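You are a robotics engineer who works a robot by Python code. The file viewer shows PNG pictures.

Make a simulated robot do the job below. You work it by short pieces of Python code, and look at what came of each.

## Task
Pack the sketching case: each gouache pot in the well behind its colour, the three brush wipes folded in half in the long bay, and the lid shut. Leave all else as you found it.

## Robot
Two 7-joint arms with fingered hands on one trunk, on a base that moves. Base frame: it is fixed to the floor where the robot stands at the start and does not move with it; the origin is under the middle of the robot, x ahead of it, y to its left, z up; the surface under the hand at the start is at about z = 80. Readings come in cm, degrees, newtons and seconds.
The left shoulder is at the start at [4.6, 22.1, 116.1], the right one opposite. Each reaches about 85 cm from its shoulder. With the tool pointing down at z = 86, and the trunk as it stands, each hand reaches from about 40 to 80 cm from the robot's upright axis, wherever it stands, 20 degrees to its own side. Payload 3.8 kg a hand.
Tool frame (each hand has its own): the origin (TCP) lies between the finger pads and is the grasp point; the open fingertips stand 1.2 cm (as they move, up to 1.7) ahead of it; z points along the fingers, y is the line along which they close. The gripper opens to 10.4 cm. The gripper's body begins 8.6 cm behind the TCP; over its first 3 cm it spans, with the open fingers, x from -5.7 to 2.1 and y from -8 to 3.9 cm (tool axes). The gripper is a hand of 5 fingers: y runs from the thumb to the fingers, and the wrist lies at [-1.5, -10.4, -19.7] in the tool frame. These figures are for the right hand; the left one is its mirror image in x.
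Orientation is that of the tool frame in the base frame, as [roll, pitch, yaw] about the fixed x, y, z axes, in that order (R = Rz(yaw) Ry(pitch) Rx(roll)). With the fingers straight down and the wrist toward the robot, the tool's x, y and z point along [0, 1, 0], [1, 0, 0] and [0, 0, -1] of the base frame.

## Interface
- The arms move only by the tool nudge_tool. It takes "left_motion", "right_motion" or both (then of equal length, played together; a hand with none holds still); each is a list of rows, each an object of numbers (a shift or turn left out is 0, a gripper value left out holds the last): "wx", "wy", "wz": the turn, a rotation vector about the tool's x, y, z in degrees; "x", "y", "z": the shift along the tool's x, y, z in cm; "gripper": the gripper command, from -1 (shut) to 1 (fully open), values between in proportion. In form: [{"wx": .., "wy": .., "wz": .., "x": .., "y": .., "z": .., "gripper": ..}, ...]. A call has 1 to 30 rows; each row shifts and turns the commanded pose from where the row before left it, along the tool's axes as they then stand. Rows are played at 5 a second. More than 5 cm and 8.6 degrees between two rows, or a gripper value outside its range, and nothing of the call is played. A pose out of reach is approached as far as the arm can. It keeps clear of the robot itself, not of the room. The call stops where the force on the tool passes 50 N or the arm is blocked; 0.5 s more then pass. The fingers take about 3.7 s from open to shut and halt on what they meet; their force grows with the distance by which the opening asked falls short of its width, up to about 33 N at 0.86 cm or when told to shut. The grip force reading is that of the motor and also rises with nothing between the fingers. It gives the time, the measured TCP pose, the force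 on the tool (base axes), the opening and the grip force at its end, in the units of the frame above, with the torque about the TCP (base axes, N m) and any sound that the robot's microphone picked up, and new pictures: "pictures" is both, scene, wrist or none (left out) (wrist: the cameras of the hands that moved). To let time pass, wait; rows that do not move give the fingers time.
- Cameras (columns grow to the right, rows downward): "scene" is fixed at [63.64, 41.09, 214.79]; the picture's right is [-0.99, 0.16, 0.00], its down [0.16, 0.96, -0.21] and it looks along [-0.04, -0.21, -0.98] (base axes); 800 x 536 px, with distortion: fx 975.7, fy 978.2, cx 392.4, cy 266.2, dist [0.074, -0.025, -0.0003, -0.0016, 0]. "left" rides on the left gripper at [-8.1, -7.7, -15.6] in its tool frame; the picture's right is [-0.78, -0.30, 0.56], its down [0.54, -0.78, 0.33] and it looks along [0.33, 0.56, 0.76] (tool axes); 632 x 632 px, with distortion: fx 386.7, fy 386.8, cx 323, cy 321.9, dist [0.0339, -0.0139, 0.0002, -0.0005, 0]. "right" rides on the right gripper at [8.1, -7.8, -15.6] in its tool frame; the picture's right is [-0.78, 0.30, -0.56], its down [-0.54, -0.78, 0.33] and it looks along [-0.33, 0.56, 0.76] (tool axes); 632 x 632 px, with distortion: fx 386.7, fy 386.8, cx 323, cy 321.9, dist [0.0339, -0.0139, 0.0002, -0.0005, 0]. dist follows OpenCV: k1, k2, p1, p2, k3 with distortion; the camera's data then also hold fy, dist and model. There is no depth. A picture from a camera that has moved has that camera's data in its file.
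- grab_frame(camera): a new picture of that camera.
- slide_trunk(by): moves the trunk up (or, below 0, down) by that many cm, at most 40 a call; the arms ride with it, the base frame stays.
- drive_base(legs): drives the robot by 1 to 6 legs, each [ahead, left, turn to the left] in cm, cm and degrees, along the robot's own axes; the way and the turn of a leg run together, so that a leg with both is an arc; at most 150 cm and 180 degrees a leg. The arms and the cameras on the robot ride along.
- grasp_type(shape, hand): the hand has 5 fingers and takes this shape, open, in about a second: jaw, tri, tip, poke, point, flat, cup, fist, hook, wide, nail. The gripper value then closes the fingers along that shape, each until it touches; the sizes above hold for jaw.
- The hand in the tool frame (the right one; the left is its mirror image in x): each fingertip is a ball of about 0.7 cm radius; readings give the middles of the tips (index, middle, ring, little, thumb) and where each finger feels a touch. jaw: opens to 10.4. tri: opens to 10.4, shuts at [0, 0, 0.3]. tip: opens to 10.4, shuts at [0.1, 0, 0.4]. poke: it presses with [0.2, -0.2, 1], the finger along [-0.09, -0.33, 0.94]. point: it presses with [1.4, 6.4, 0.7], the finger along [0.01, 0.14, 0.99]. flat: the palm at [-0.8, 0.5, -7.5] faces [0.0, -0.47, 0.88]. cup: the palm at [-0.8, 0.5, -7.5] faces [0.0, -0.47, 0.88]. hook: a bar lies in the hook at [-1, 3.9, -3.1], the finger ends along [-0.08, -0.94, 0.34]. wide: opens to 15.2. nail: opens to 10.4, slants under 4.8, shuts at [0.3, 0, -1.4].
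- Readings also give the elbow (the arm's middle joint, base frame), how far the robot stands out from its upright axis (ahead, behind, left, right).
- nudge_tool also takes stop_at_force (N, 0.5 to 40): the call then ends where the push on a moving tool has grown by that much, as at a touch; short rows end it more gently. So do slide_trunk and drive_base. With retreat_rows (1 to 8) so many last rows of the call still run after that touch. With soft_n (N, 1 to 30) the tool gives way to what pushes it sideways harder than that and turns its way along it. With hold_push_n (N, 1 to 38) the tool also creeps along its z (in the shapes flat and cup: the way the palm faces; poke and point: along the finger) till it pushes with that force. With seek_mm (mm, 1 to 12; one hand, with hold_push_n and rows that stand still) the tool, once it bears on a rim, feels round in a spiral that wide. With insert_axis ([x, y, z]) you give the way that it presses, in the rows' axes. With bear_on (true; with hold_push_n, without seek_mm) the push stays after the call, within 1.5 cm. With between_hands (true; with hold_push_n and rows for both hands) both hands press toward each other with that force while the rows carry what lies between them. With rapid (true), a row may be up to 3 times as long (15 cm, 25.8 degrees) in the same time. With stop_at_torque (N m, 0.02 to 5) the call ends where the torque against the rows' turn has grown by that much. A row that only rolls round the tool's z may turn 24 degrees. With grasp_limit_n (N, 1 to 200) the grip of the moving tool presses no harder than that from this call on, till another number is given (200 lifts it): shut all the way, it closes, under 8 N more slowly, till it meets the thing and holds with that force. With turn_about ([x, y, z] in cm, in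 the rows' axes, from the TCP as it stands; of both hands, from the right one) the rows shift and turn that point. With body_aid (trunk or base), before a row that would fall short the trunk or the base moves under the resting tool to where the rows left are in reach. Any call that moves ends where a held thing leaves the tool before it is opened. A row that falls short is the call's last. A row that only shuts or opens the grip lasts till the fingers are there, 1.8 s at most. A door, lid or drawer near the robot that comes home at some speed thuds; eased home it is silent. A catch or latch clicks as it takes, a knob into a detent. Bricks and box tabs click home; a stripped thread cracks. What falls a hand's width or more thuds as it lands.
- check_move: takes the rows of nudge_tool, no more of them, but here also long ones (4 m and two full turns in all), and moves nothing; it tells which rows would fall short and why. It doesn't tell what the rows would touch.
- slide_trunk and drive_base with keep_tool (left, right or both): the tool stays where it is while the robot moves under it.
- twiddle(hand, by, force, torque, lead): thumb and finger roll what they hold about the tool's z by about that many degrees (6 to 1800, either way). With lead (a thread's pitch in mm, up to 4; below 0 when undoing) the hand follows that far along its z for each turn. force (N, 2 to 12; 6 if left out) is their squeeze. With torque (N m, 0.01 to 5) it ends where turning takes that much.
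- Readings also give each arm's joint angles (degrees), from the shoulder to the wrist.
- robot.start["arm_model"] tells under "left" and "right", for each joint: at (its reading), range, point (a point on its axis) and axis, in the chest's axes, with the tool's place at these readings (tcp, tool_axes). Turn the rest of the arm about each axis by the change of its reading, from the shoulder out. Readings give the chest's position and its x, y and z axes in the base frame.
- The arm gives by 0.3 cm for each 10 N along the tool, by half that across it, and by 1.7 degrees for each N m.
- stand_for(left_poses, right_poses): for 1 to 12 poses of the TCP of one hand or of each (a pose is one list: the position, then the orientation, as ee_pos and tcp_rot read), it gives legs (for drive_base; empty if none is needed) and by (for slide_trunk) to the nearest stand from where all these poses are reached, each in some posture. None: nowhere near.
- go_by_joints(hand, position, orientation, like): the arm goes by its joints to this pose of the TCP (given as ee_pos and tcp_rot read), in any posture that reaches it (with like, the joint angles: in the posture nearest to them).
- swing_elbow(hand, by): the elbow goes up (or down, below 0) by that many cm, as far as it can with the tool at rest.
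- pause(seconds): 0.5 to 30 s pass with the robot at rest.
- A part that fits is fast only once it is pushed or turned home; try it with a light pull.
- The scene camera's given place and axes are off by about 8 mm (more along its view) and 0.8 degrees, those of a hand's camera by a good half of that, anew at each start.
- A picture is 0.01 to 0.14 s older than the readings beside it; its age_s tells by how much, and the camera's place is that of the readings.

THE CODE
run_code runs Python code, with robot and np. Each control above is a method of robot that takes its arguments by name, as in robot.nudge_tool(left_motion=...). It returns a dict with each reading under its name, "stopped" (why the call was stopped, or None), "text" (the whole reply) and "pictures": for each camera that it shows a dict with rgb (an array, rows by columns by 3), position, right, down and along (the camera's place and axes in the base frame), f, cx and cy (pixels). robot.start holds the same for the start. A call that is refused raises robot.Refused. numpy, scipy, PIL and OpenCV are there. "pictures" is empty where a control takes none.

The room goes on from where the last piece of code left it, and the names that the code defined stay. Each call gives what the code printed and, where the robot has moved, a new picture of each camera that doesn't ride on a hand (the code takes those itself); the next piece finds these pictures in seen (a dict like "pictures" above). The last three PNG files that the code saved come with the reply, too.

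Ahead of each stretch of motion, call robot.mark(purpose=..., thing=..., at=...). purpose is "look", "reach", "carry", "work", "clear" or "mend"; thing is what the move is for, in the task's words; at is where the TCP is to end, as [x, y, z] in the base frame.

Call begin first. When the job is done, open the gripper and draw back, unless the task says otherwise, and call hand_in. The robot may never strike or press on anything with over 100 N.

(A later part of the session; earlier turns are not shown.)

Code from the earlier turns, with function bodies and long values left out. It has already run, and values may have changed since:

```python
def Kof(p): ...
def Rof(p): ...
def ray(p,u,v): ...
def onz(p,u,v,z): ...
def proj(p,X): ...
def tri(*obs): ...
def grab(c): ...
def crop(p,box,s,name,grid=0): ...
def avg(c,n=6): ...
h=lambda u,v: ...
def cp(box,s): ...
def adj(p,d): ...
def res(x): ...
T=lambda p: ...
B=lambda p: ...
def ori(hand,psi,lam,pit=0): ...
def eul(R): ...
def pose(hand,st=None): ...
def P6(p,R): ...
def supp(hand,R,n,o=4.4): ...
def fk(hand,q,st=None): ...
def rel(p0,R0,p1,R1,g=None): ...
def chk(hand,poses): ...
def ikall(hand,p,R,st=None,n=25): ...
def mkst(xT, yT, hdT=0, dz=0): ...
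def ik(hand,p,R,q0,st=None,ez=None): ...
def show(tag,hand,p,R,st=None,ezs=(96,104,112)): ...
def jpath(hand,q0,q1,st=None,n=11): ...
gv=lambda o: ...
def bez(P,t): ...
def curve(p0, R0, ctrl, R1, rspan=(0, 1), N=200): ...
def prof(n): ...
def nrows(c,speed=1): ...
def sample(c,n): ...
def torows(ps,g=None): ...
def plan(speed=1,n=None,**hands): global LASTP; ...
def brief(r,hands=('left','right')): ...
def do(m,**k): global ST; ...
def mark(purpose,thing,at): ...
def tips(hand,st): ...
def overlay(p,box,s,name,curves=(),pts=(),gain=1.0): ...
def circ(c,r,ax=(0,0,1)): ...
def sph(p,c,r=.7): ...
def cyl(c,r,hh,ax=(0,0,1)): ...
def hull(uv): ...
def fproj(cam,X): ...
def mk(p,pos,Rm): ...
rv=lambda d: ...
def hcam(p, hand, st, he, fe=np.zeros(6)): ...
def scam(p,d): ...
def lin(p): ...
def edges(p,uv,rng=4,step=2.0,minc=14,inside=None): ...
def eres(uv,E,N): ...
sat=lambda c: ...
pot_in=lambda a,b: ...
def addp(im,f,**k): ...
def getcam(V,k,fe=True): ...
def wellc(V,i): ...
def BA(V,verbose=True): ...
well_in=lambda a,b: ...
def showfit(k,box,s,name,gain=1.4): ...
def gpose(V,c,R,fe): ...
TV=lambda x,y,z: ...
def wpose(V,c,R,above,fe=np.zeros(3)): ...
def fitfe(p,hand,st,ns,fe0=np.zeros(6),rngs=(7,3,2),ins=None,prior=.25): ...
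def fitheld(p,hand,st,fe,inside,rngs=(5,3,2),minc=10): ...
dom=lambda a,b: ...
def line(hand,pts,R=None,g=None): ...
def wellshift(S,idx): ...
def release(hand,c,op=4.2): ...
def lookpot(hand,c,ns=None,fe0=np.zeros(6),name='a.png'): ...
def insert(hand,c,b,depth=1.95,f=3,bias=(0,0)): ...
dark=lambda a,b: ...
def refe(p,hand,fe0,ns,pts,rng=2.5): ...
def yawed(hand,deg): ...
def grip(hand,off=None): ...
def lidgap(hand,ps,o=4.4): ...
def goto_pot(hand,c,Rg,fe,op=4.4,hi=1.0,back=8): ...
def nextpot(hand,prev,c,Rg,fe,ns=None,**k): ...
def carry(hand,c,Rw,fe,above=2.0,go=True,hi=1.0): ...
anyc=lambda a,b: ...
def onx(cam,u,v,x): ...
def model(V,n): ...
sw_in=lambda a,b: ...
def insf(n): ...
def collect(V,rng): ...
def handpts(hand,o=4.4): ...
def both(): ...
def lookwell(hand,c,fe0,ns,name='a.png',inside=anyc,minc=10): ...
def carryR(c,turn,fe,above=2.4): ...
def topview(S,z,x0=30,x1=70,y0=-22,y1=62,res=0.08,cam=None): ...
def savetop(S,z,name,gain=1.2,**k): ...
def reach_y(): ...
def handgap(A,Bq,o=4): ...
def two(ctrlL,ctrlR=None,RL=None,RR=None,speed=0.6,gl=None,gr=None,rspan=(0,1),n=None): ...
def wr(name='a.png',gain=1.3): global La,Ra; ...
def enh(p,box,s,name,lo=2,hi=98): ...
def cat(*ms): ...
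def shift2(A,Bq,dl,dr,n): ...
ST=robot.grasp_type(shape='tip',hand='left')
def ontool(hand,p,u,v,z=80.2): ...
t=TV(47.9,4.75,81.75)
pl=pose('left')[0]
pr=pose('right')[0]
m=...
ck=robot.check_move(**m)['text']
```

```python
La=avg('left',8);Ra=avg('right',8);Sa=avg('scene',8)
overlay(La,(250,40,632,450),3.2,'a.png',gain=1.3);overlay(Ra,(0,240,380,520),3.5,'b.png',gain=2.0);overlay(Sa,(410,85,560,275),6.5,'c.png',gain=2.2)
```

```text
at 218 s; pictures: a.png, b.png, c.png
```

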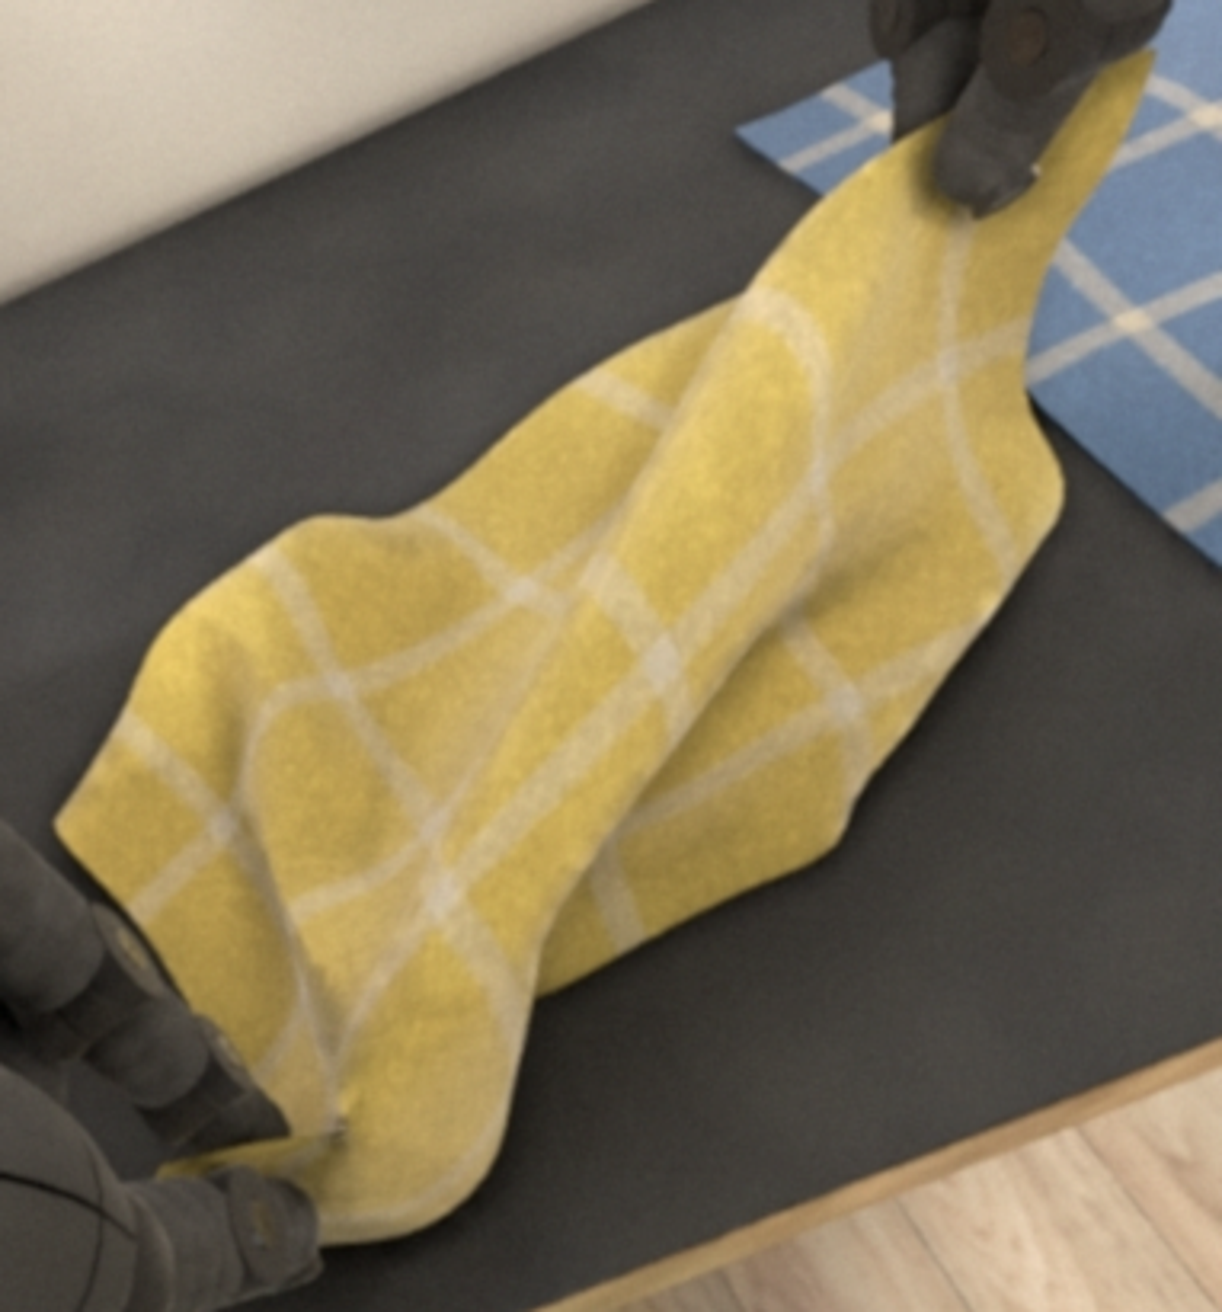

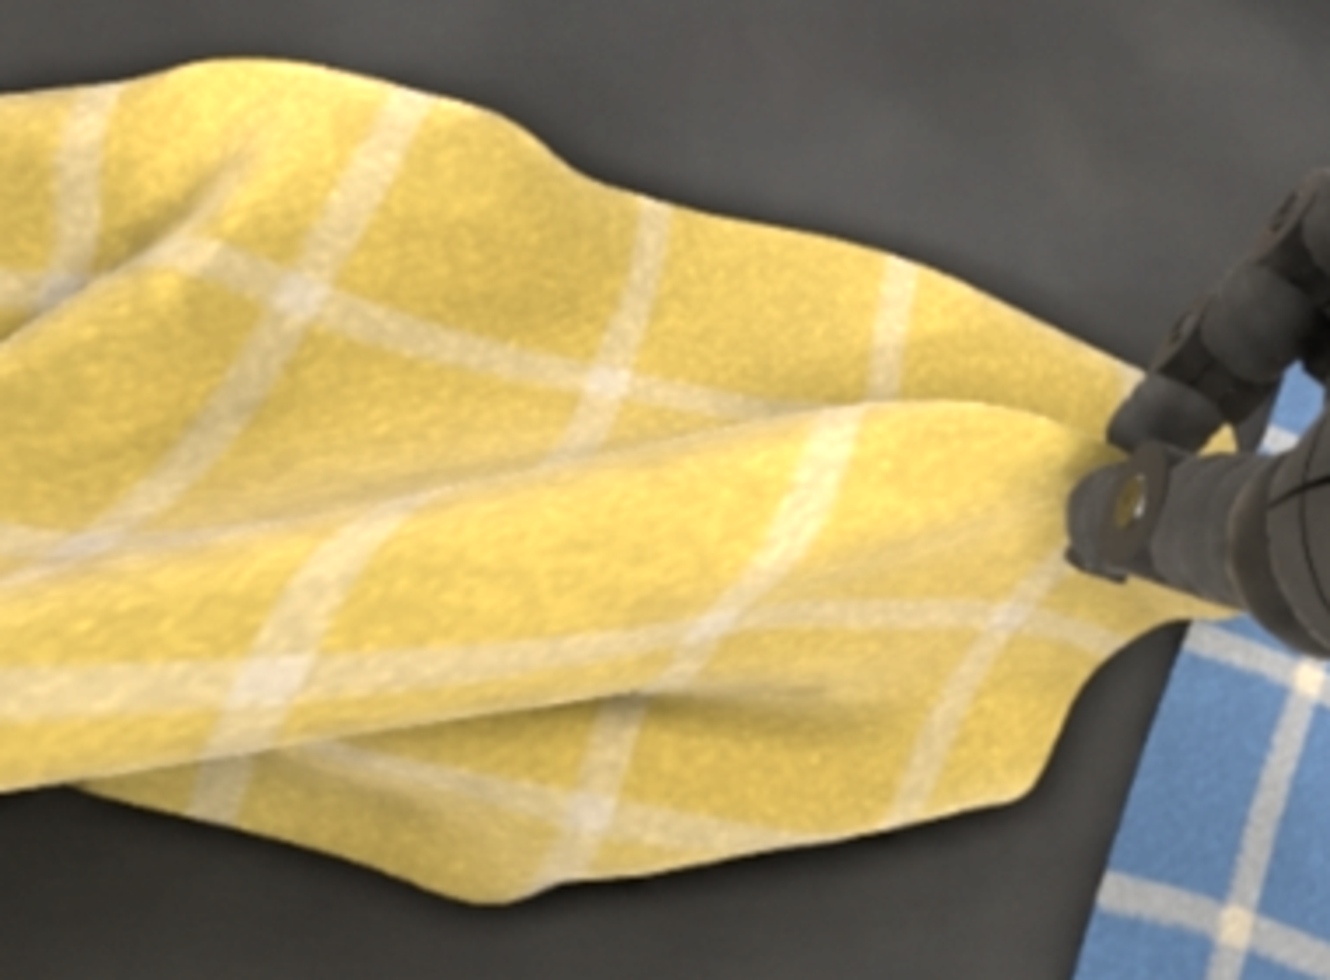

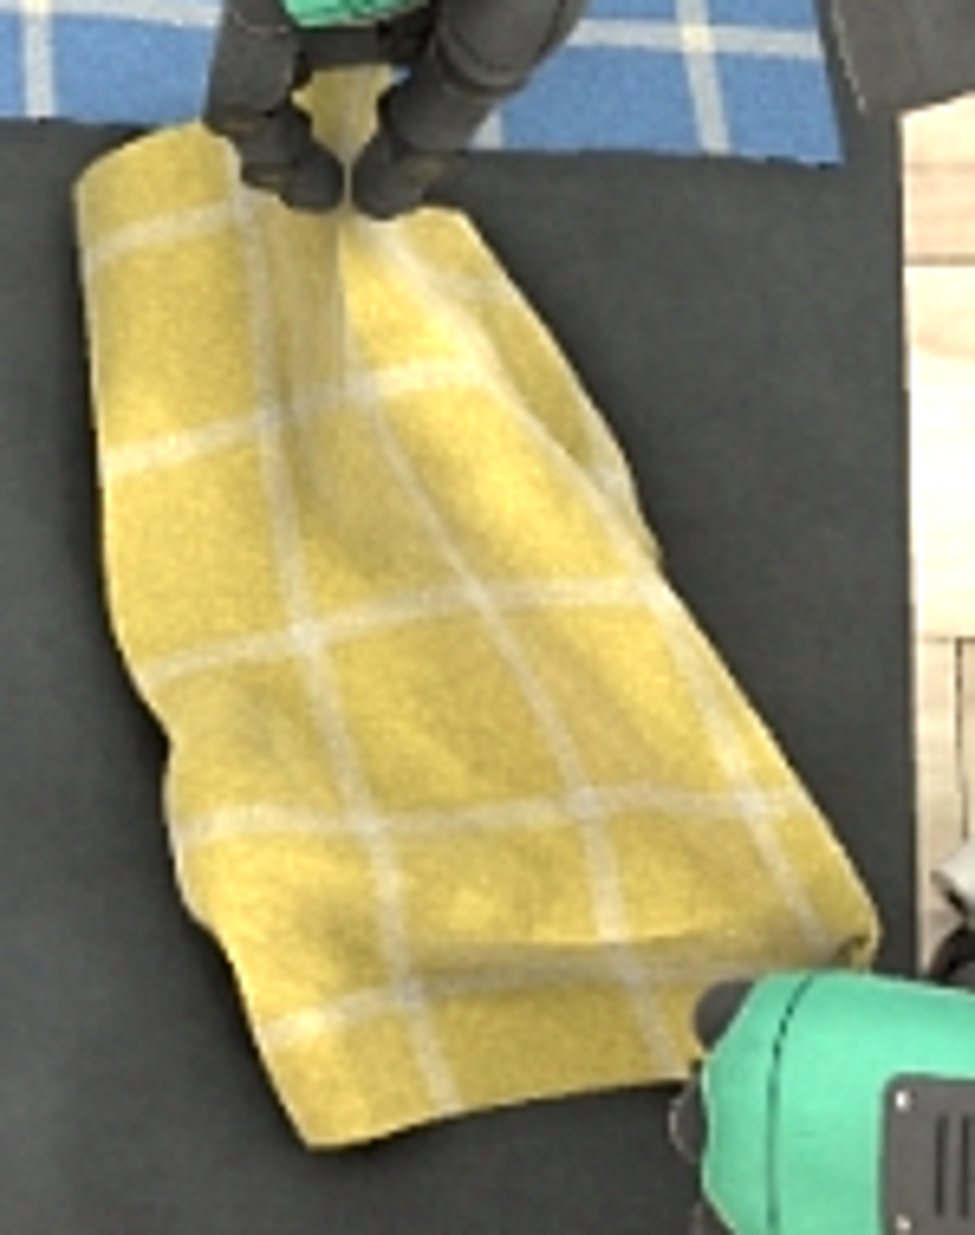

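```python
m=plan(n=6,left=dict(ctrl=[TV(36,20,83.6),TV(35.3,20.4,82.1)]),right=dict(ctrl=[TV(46.2,3.9,86.3)]))
print(max(np.linalg.norm(a[0]-b[0]) for a,b in zip(LASTP['left'],LASTP['right'])));ck=robot.check_move(**m)['text'];print(ck[:100])
if ck.startswith('every'):
    mark('mend','yellow brush wipe',TV(40.5,19,86));do(m)
    do({'left_motion':[{'gripper':gv(2.2)}]})
    pl=pose('left')[0]
    do(plan(n=7,left=dict(ctrl=[pl+TV(-0.5,0.5,4),pl+TV(2,0.5,5),TV(41,20,86)],g=[gv(2.2)]*2+[gv(4.4)]*5)))
    La=avg('left',6);Ra=avg('right',6);Sa=avg('scene',6)
    overlay(La,(230,100,632,580),2.7,'a.png',gain=1.3);savetop(Sa,80.2,'c.png',x0=31,x1=58,y0=-5,y1=27,res=0.03,gain=1.9)
```

```text
20.221743991224283
every row is in reach
left fingertips at the last pose, as now bent (base frame): [[38.5, 13.9, 81.8
t 219.8 stopped: None base [5.11, 21.28, -0.5] chest [5.79, 21.37, 116.7] out [45.0, 36.0, 41.0, 58.0]
  left T [35.24 20.47 82.26] rot [-179.9, 20.1, 80.3] F [-0.4, -0.1, 2.1] open 0.0 grip 6.6 elbT [17. 60. 96.] q [ 46.  32. -80. 130.  11. -77.  87.]
  right T [46.17  3.93 86.28] rot [-180.0, -13.0, 80.1] F [0.4, 0.3, -0.1] open 0.1 grip 6.8 elbT [ 17. -27. 115.] q [  65.   90.  -81.  137. -142.   49.  -99.]
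  > left joints allow a turn about the tool's z of: [70.0, -50.0]
  > right joints allow a turn about the tool's z of: [310.0, -30.0]
t 221.1 stopped: None base [5.11, 21.28, -0.5] chest [5.83, 21.36, 116.69] out [45.0, 36.0, 41.0, 58.0]
  left T [35.3  20.48 82.13] rot [-179.9, 20.0, 80.2] F [0.2, 0.1, 0.1] open 2.3 grip 0.0 elbT [17. 60. 96.] q [ 46.  32. -80. 130.  11. -76.  87.]
  > left_mean force: [-0.05, -0.05, 0.87]
  > right_mean force: [0.23, 0.26, 0.06]
  > left joints allow a turn about the tool's z of: [70.0, -50.0]
t 223.0 stopped: None base [5.11, 21.28, -0.5] chest [5.81, 21.36, 116.74] out [45.0, 36.0, 40.0, 58.0]
  left T [41.02 20.   86.04] rot [-179.9, 20.0, 80.1] F [-0.1, 0.1, 0.1] open 4.35 grip 0.1 elbT [20. 59. 98.] q [ 53.  28. -74. 123.  22. -77.  82.]
  > left joints allow a turn about the tool's z of: [60.0, -100.0]
at 223 s; pictures: scene, a.png, c.png
```

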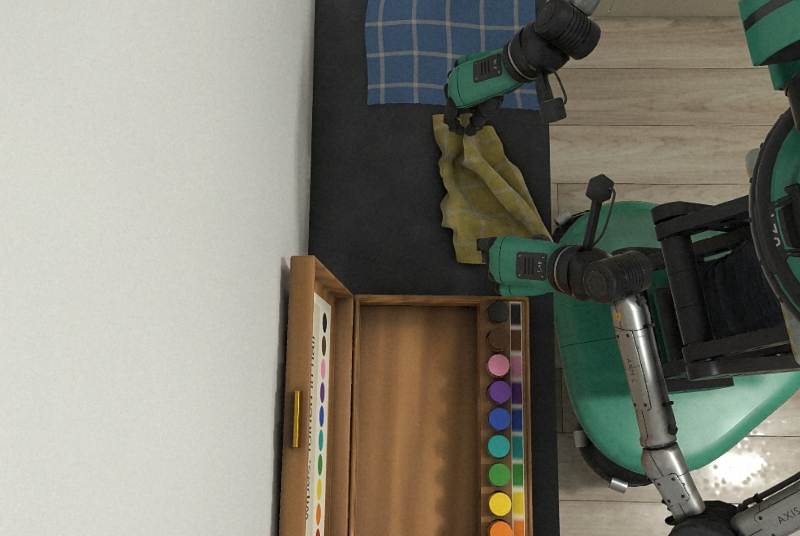

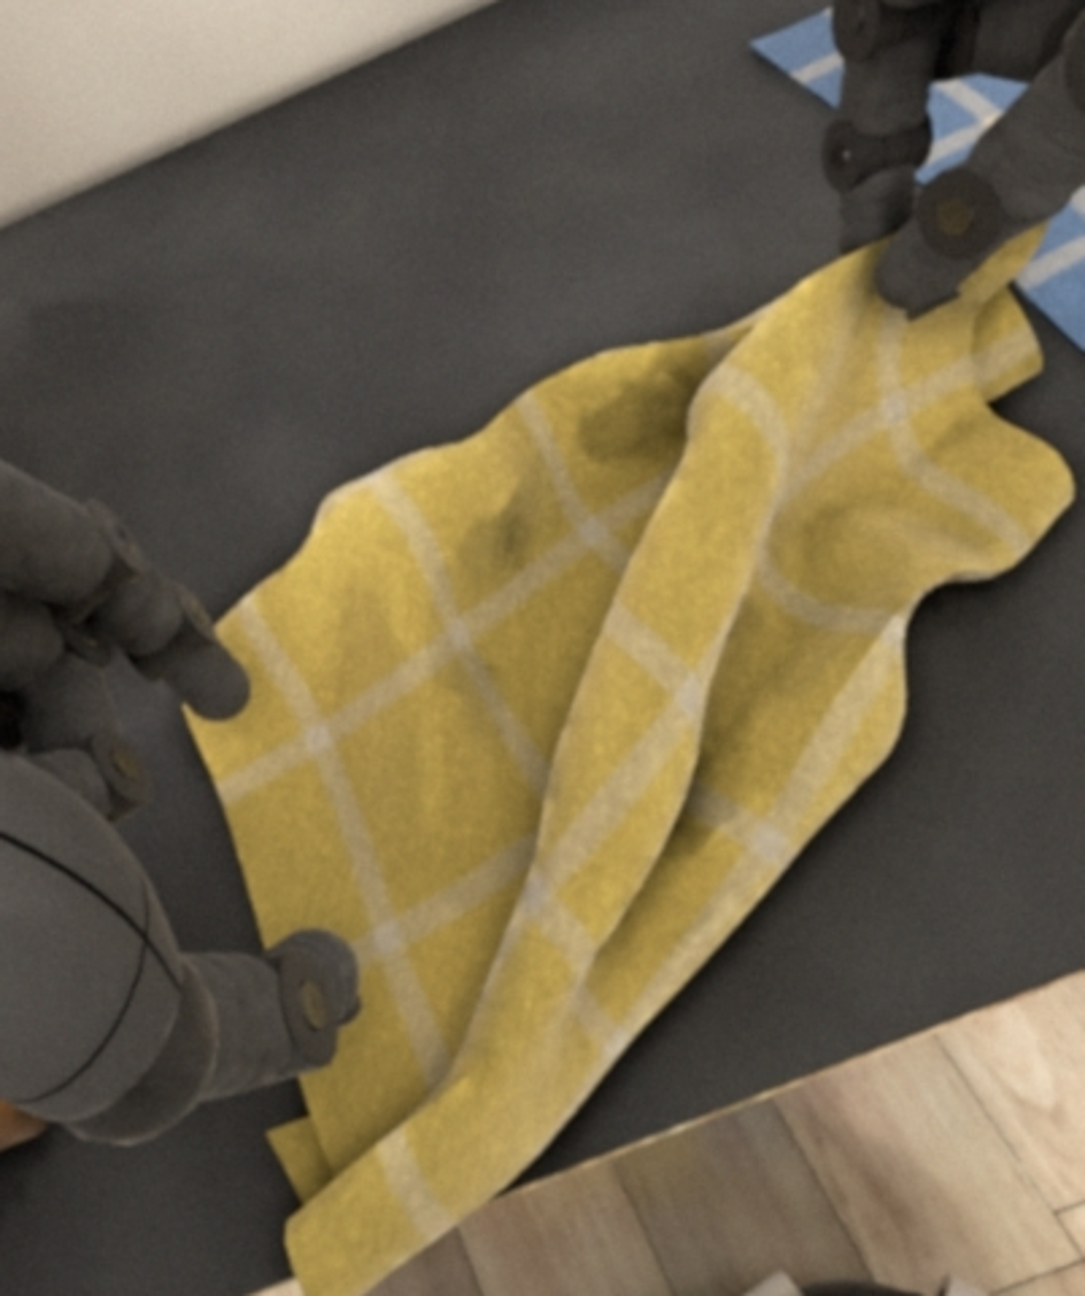

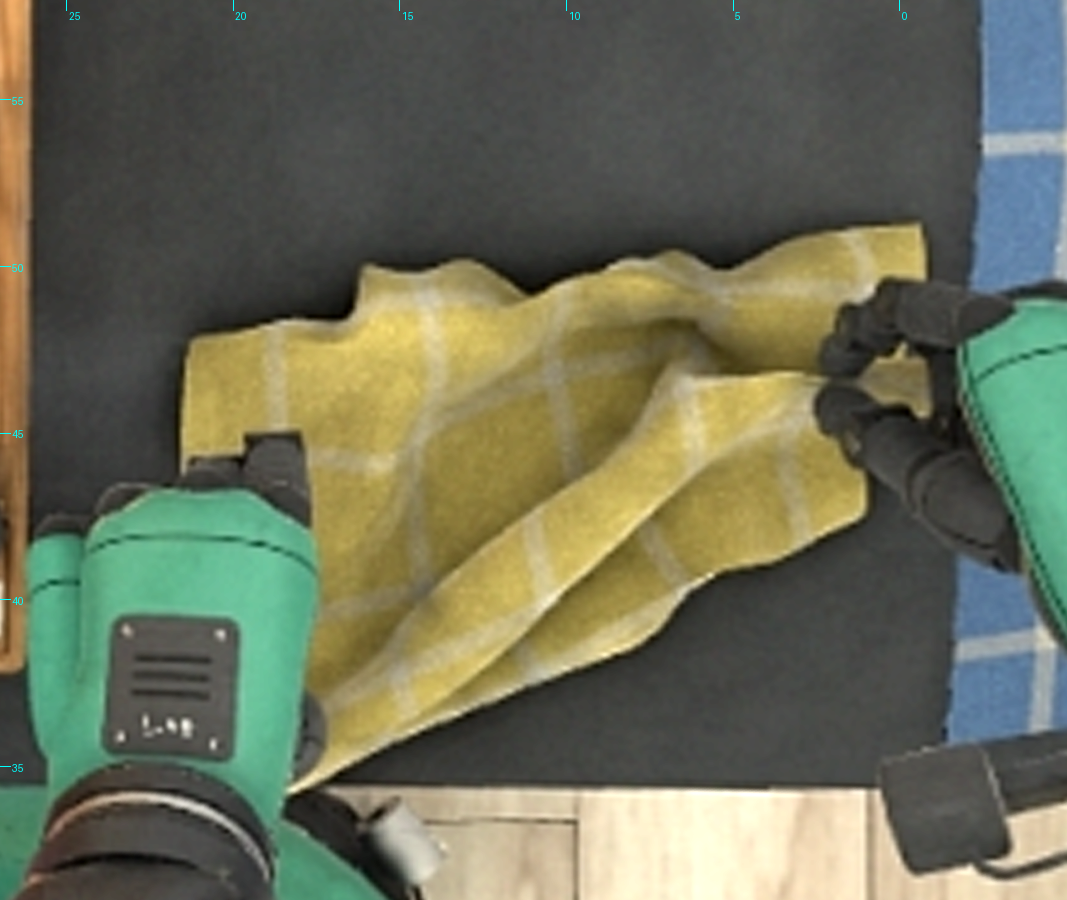

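```python
brief(ST)
wr()
```

```text
t 223.0 stopped: None base [5.11, 21.28, -0.5] chest [5.81, 21.36, 116.74] out [45.0, 36.0, 40.0, 58.0]
  left T [41.02 20.   86.04] rot [-179.9, 20.0, 80.1] F [-0.1, 0.1, 0.1] open 4.35 grip 0.1 elbT [20. 59. 98.] q [ 53.  28. -74. 123.  22. -77.  82.]
  right T [46.21  3.92 86.27] rot [-180.0, -13.0, 80.1] F [0.5, 0.7, -0.2] open 0.1 grip 7.1 elbT [ 17. -27. 115.] q [  65.   90.  -81.  137. -142.   49.  -99.]
  > left joints allow a turn about the tool's z of: [60.0, -100.0]
at 223 s; pictures: a.png
```

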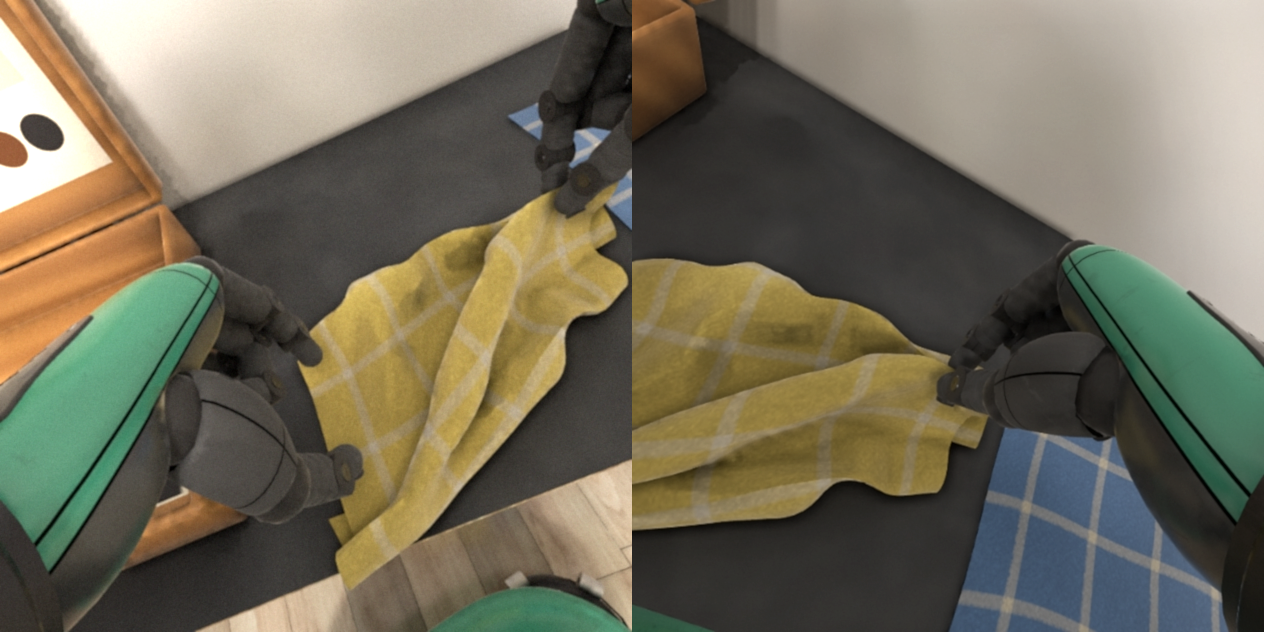

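```python
overlay(La,(230,100,632,632),2.7,'b.png',gain=1.3)
f=cp((230,100),2.7)
for q in [(385,943),(290,740),(245,790),(290,985),(560,830)]:
    print(q,(ontool('left',La,*f(*q))+T(pose('left')[0])).round(2))
print(T(tips('left',ST)).round(2) if False else [T(t).round(2) for t in tips('left',ST)])
S=avg('scene',4)
savetop(S,80.2,'c.png',x0=28,x1=66,y0=-10,y1=34,res=0.05,gain=1.3)
```

```text
(385, 943) [39.53 18.85 80.1 ]
(290, 740) [44.93 19.2  80.1 ]
(245, 790) [44.16 20.68 80.1 ]
(290, 985) [39.48 21.14 80.1 ]
(560, 830) [40.35 14.31 80.1 ]
[array([43.97, 19.83, 85.67]), array([40.7 , 22.46, 90.12]), array([40.34, 24.17, 90.34]), array([40.27, 25.48, 90.6 ]), array([38.01, 19.95, 85.84])]
at 223 s; pictures: b.png, c.png
```

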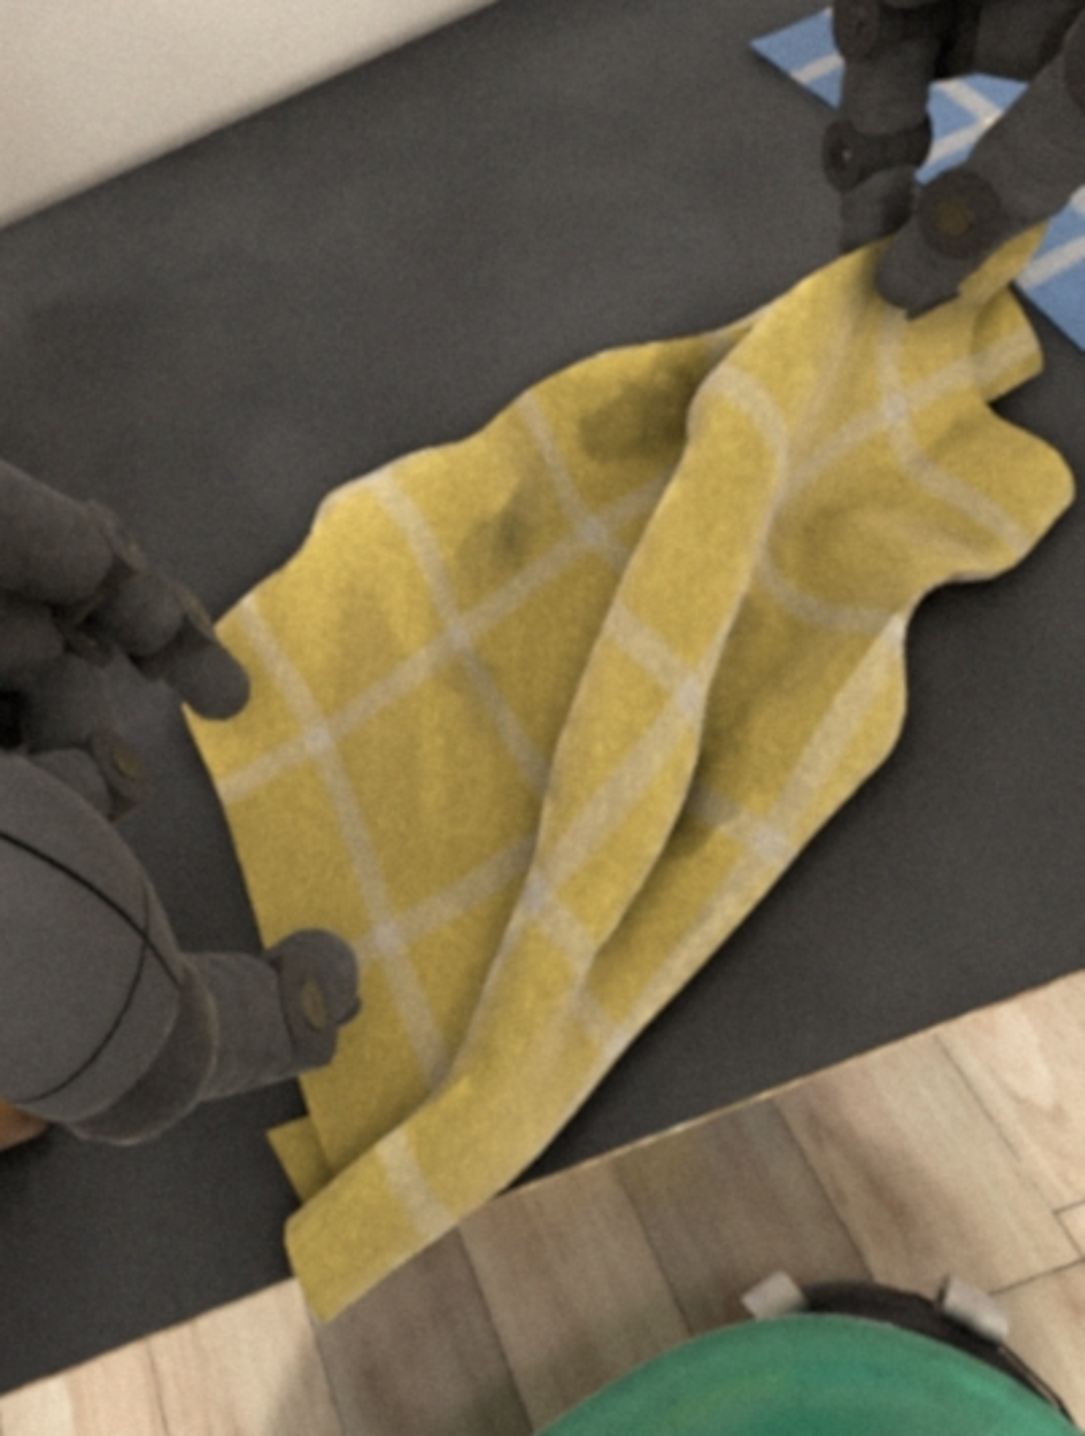

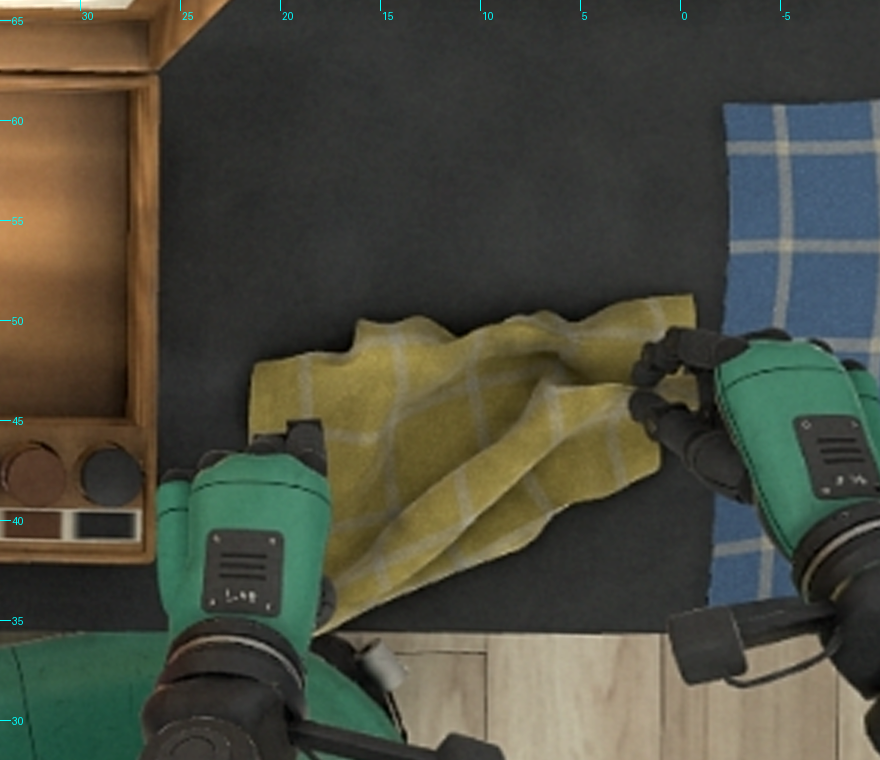

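```python
goal=TV(39.55,19.0,81.9)
m=plan(speed=0.45,left=dict(ctrl=[TV(39.55,19.0,85.0),goal],g=gv(4.0)))
print(len(m['left_motion']),robot.check_move(**m)['text'][:300])
mark('mend','yellow brush wipe',goal)
do(m)
mark('reach','yellow brush wipe',goal-[0,0,0.6])
do({'left_motion':[{}]*5},hold_push_n=12)
do({'left_motion':[{'gripper':-1}]},hold_push_n=12,grasp_limit_n=15)
tp=np.array(ST['left_fingertips']);print(tp,np.linalg.norm(tp[0]-tp[4]))
wr()
overlay(La,(200,230,560,632),2.7,'b.png',gain=1.3)
```

```text
4 every row is in reach
left fingertips at the last pose, as now bent (base frame): [[45.0, 11.5, 81.5], [42.3, 14.6, 86.0], [42.2, 16.4, 86.2], [42.3, 17.6, 86.5], [39.2, 12.5, 81.6]]
t 224.3 stopped: None base [5.11, 21.28, -0.5] chest [5.81, 21.36, 116.74] out [45.0, 36.0, 39.0, 58.0]
  left T [39.53 18.98 81.82] rot [-179.9, 20.0, 80.2] F [0.2, -0.1, 0.3] open 4.08 grip 0.0 elbT [19. 58. 96.] q [ 48.  27. -78. 121.  15. -74.  84.]
  > left joints allow a turn about the tool's z of: [60.0, -100.0]
t 225.5 stopped: None base [5.11, 21.29, -0.5] chest [5.72, 21.45, 116.73] out [45.0, 36.0, 39.0, 58.0]
  left T [39.55 18.72 81.27] rot [-179.6, 20.2, 80.2] F [0.6, 3.9, 12.0] open 4.15 grip 0.0 elbT [19. 58. 96.] q [ 48.  27. -78. 120.  14. -73.  84.]
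  > left_mean force: [0.34, 2.4, 7.47]
  > right_mean force: [0.33, 0.49, -0.08]
  > left joints allow a turn about the tool's z of: [60.0, -60.0]
t 228.8 stopped: None base [5.11, 21.28, -0.5] chest [5.66, 21.43, 116.76] out [45.0, 36.0, 38.0, 58.0]
  left T [39.33 18.5  81.2 ] rot [-179.7, 20.2, 80.0] F [-4.7, 2.9, 12.0] open 0.0 grip 15.3 elbT [19. 58. 96.] q [ 48.  27. -78. 120.  14. -73.  84.]
  > left joints allow a turn about the tool's z of: [60.0, -60.0]
[[-0.4  -0.92 -0.12]
 [ 0.88 -0.3  -5.43]
 [ 2.47 -0.68 -6.22]
 [ 3.65 -0.73 -6.76]
 [ 0.01 -1.75  0.19]] 0.9762684057163787
at 229 s; pictures: scene, a.png, b.png
```

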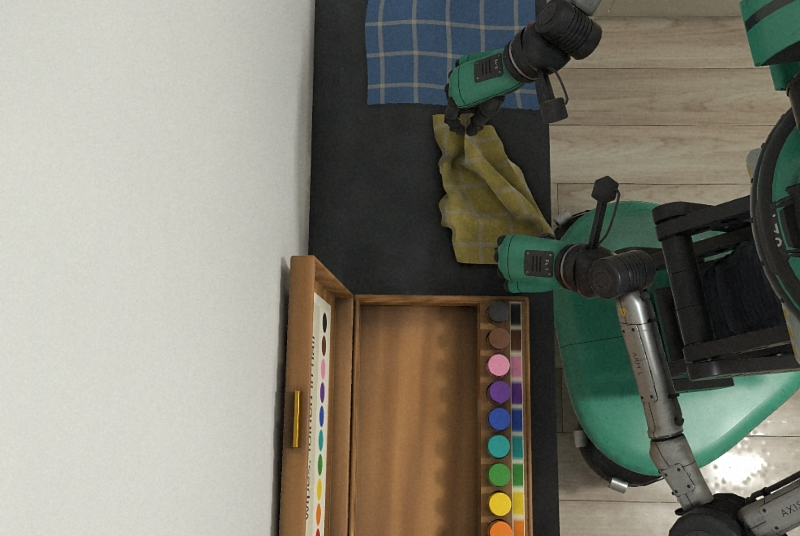

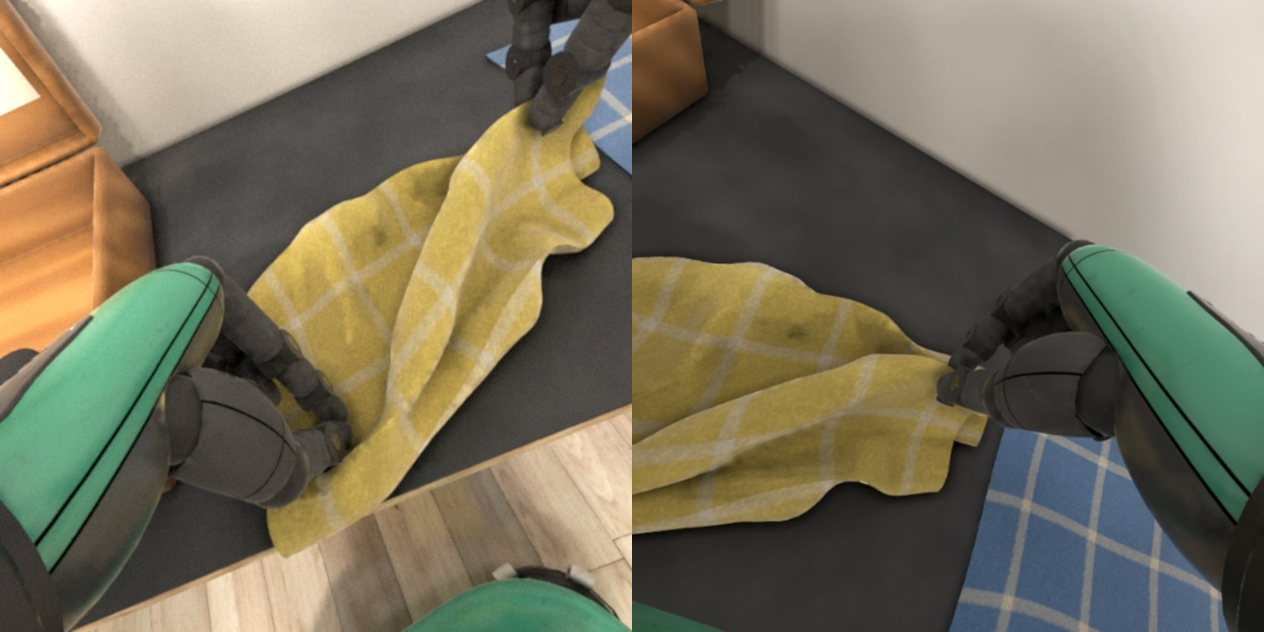

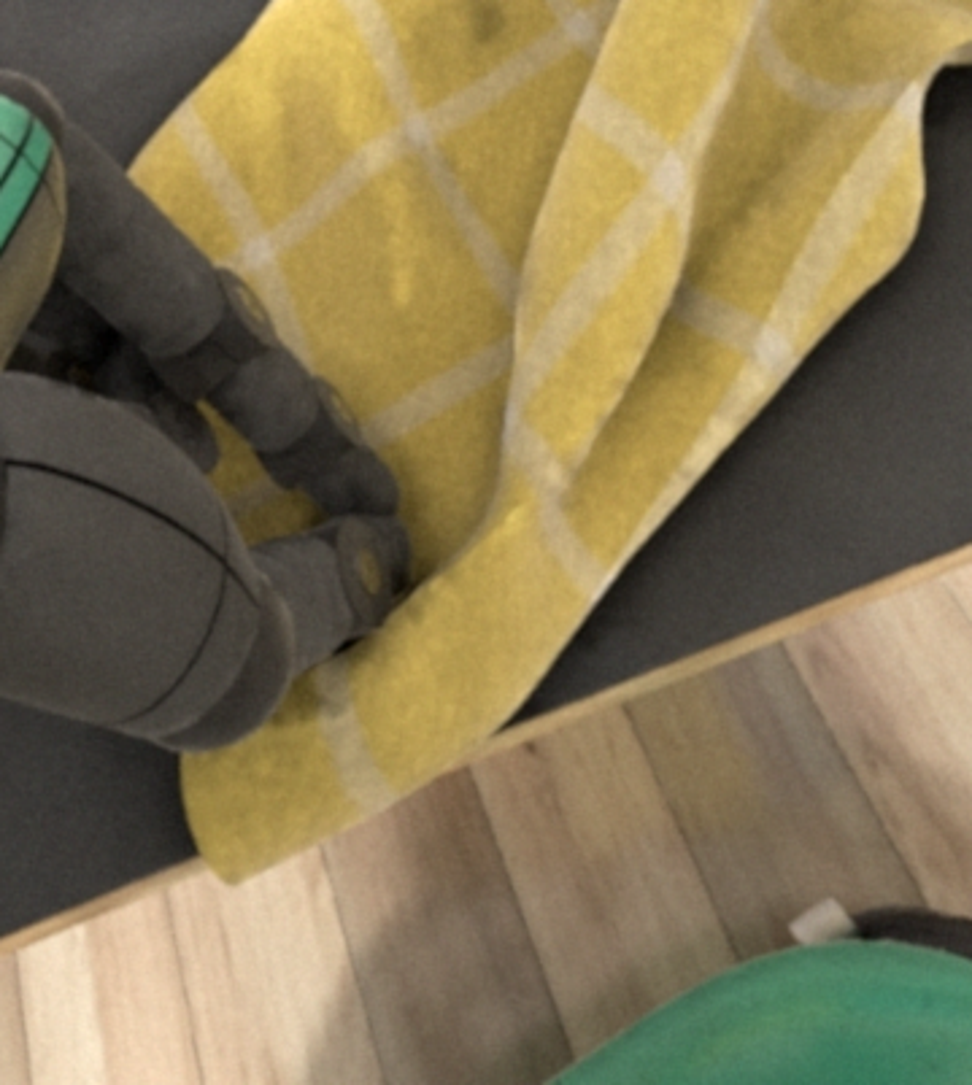

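```python
p0=pose('left')[0]
Rd=ori('left',0,-20,-10)
m1=line('left',[p0+[0,0,1.2]])
m=plan(n=7,left=dict(ctrl=[p0+[0,0,4.0],TV(42.5,19.2,85.0),TV(42.5,19.2,82.6)],R=Rd))
for i,r in enumerate(m['left_motion']):
    if i>=1: r['gripper']=gv(4.2)
print(robot.check_move(**m)['text'][:400])
mark('mend','yellow brush wipe',TV(42.5,19.2,82.0))
do(m)
print([T(t).round(2) for t in tips('left',ST)])
wr()
```

```text
every row is in reach
left fingertips at the last pose, as now bent (base frame): [[44.4, 11.6, 82.5], [46.2, 14.4, 86.9], [46.2, 16.2, 87.1], [46.3, 17.4, 87.4], [43.6, 12.1, 82.2]]
t 230.6 stopped: None base [5.11, 21.28, -0.5] chest [5.81, 21.37, 116.76] out [46.0, 36.0, 37.0, 58.0]
  left T [42.69 19.25 82.1 ] rot [-169.8, 19.4, 84.0] F [0.1, 0.1, 0.2] open 4.17 grip 0.1 elbT [21. 57. 97.] q [ 52.  23. -72. 111.  30. -76.  77.]
  > left joints allow a turn about the tool's z of: [220.0, -110.0]
[array([45.39, 19.09, 81.28]), array([43.03, 21.66, 86.29]), array([42.74, 23.56, 86.56]), array([42.65, 24.73, 86.76]), array([39.8 , 19.11, 82.38])]
at 231 s; pictures: scene, a.png
```

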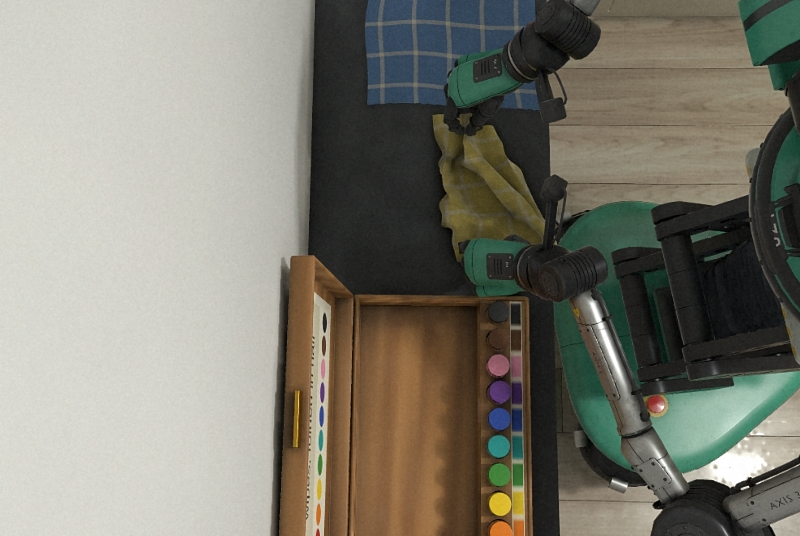

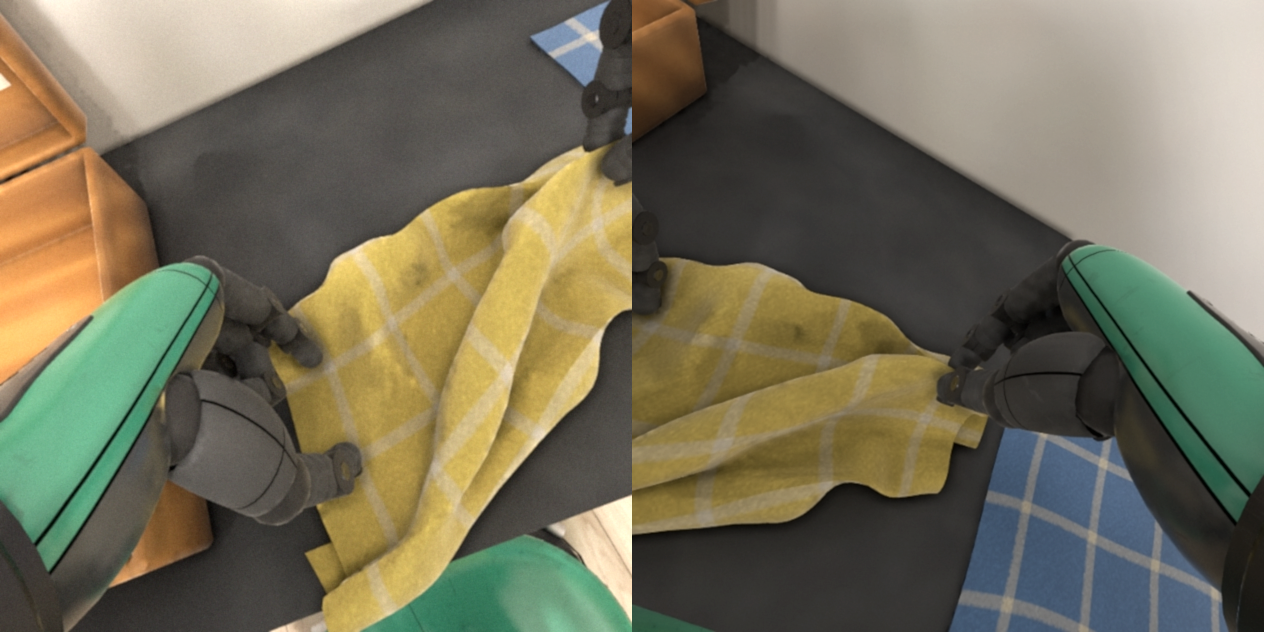

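```python
p0=pose('left')[0]
m=line('left',[p0]*2+[p0+TV(0.7*i,0.04*i,0) for i in range(1,11)])
print(robot.check_move(**m)['text'][:100])
mark('mend','yellow brush wipe',p0+TV(7,0.4,-0.3))
do(m,hold_push_n=7)
wr()
```

```text
every row is in reach
left fingertips at the last pose, as now bent (base frame): [[54.9, 10.6, 81.2
t 233.5 stopped: None base [5.11, 21.28, -0.5] chest [5.54, 21.41, 116.77] out [53.0, 36.0, 35.0, 58.0]
  left T [49.13 19.08 81.65] rot [-170.5, 19.6, 83.8] F [-9.1, 2.2, 15.5] open 4.08 grip 0.1 elbT [23. 54. 98.] q [ 55.  17. -69.  97.  34. -70.  69.]
  > left_touch: [[0.52, 2.98, 1.02], -, -, -, -]
  > left joints allow a turn about the tool's z of: [130.0, -110.0]
at 234 s; pictures: scene, a.png
```

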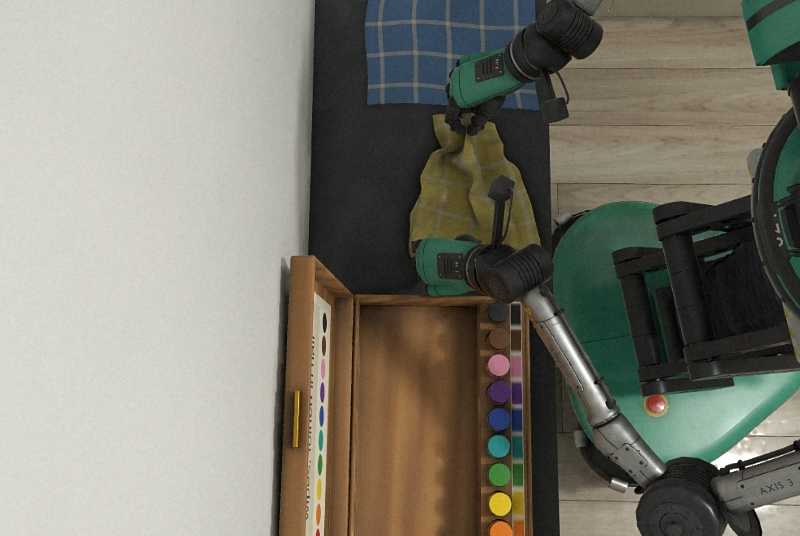

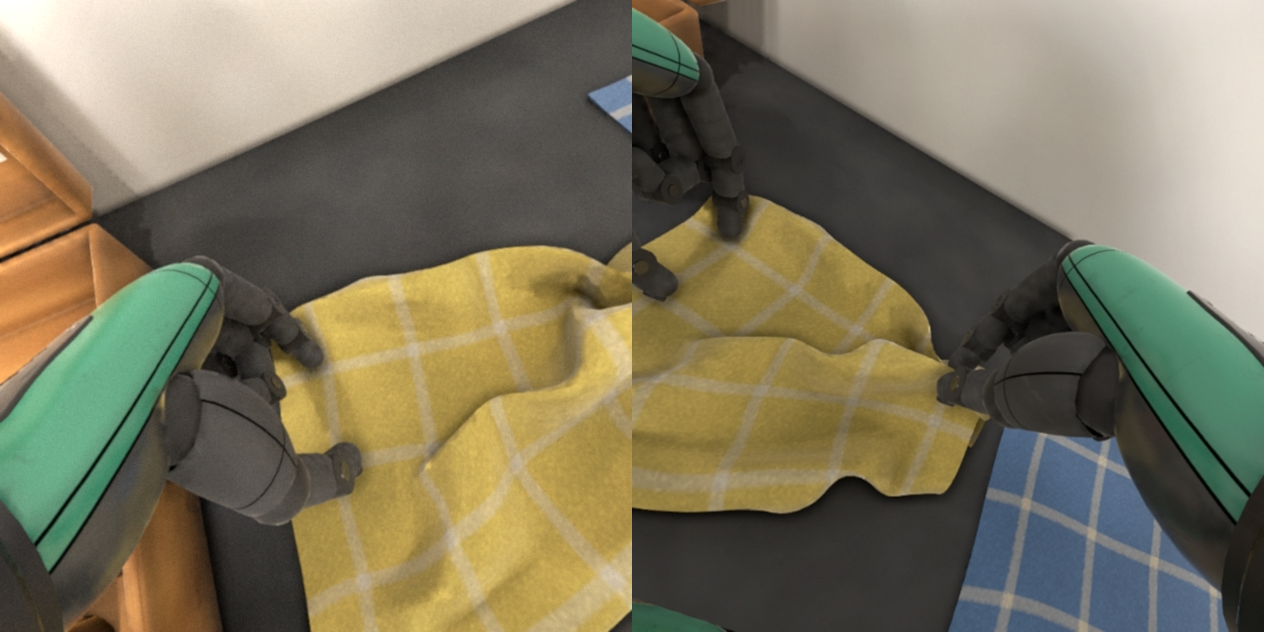

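```python
overlay(La,(230,250,560,632),3,'b.png',gain=1.3)
for q in [(345,461),(329,372),(364,581),(421,453),(291,470),(303,590)]:
    print(q,(ontool('left',La,*q)+T(pose('left')[0])).round(2))
print([T(t).round(2) for t in tips('left',ST)])
```

```text
(345, 461) [46.31 19.14 80.1 ]
(329, 372) [50.85 18.32 80.1 ]
(364, 581) [41.42 20.13 80.1 ]
(421, 453) [45.37 15.56 80.1 ]
(291, 470) [46.88 21.87 80.1 ]
(303, 590) [41.94 22.88 80.1 ]
[array([51.84, 18.92, 80.87]), array([49.42, 21.51, 85.84]), array([49.12, 23.41, 86.09]), array([49.03, 24.58, 86.29]), array([46.23, 18.94, 81.89])]
at 234 s; pictures: b.png
```

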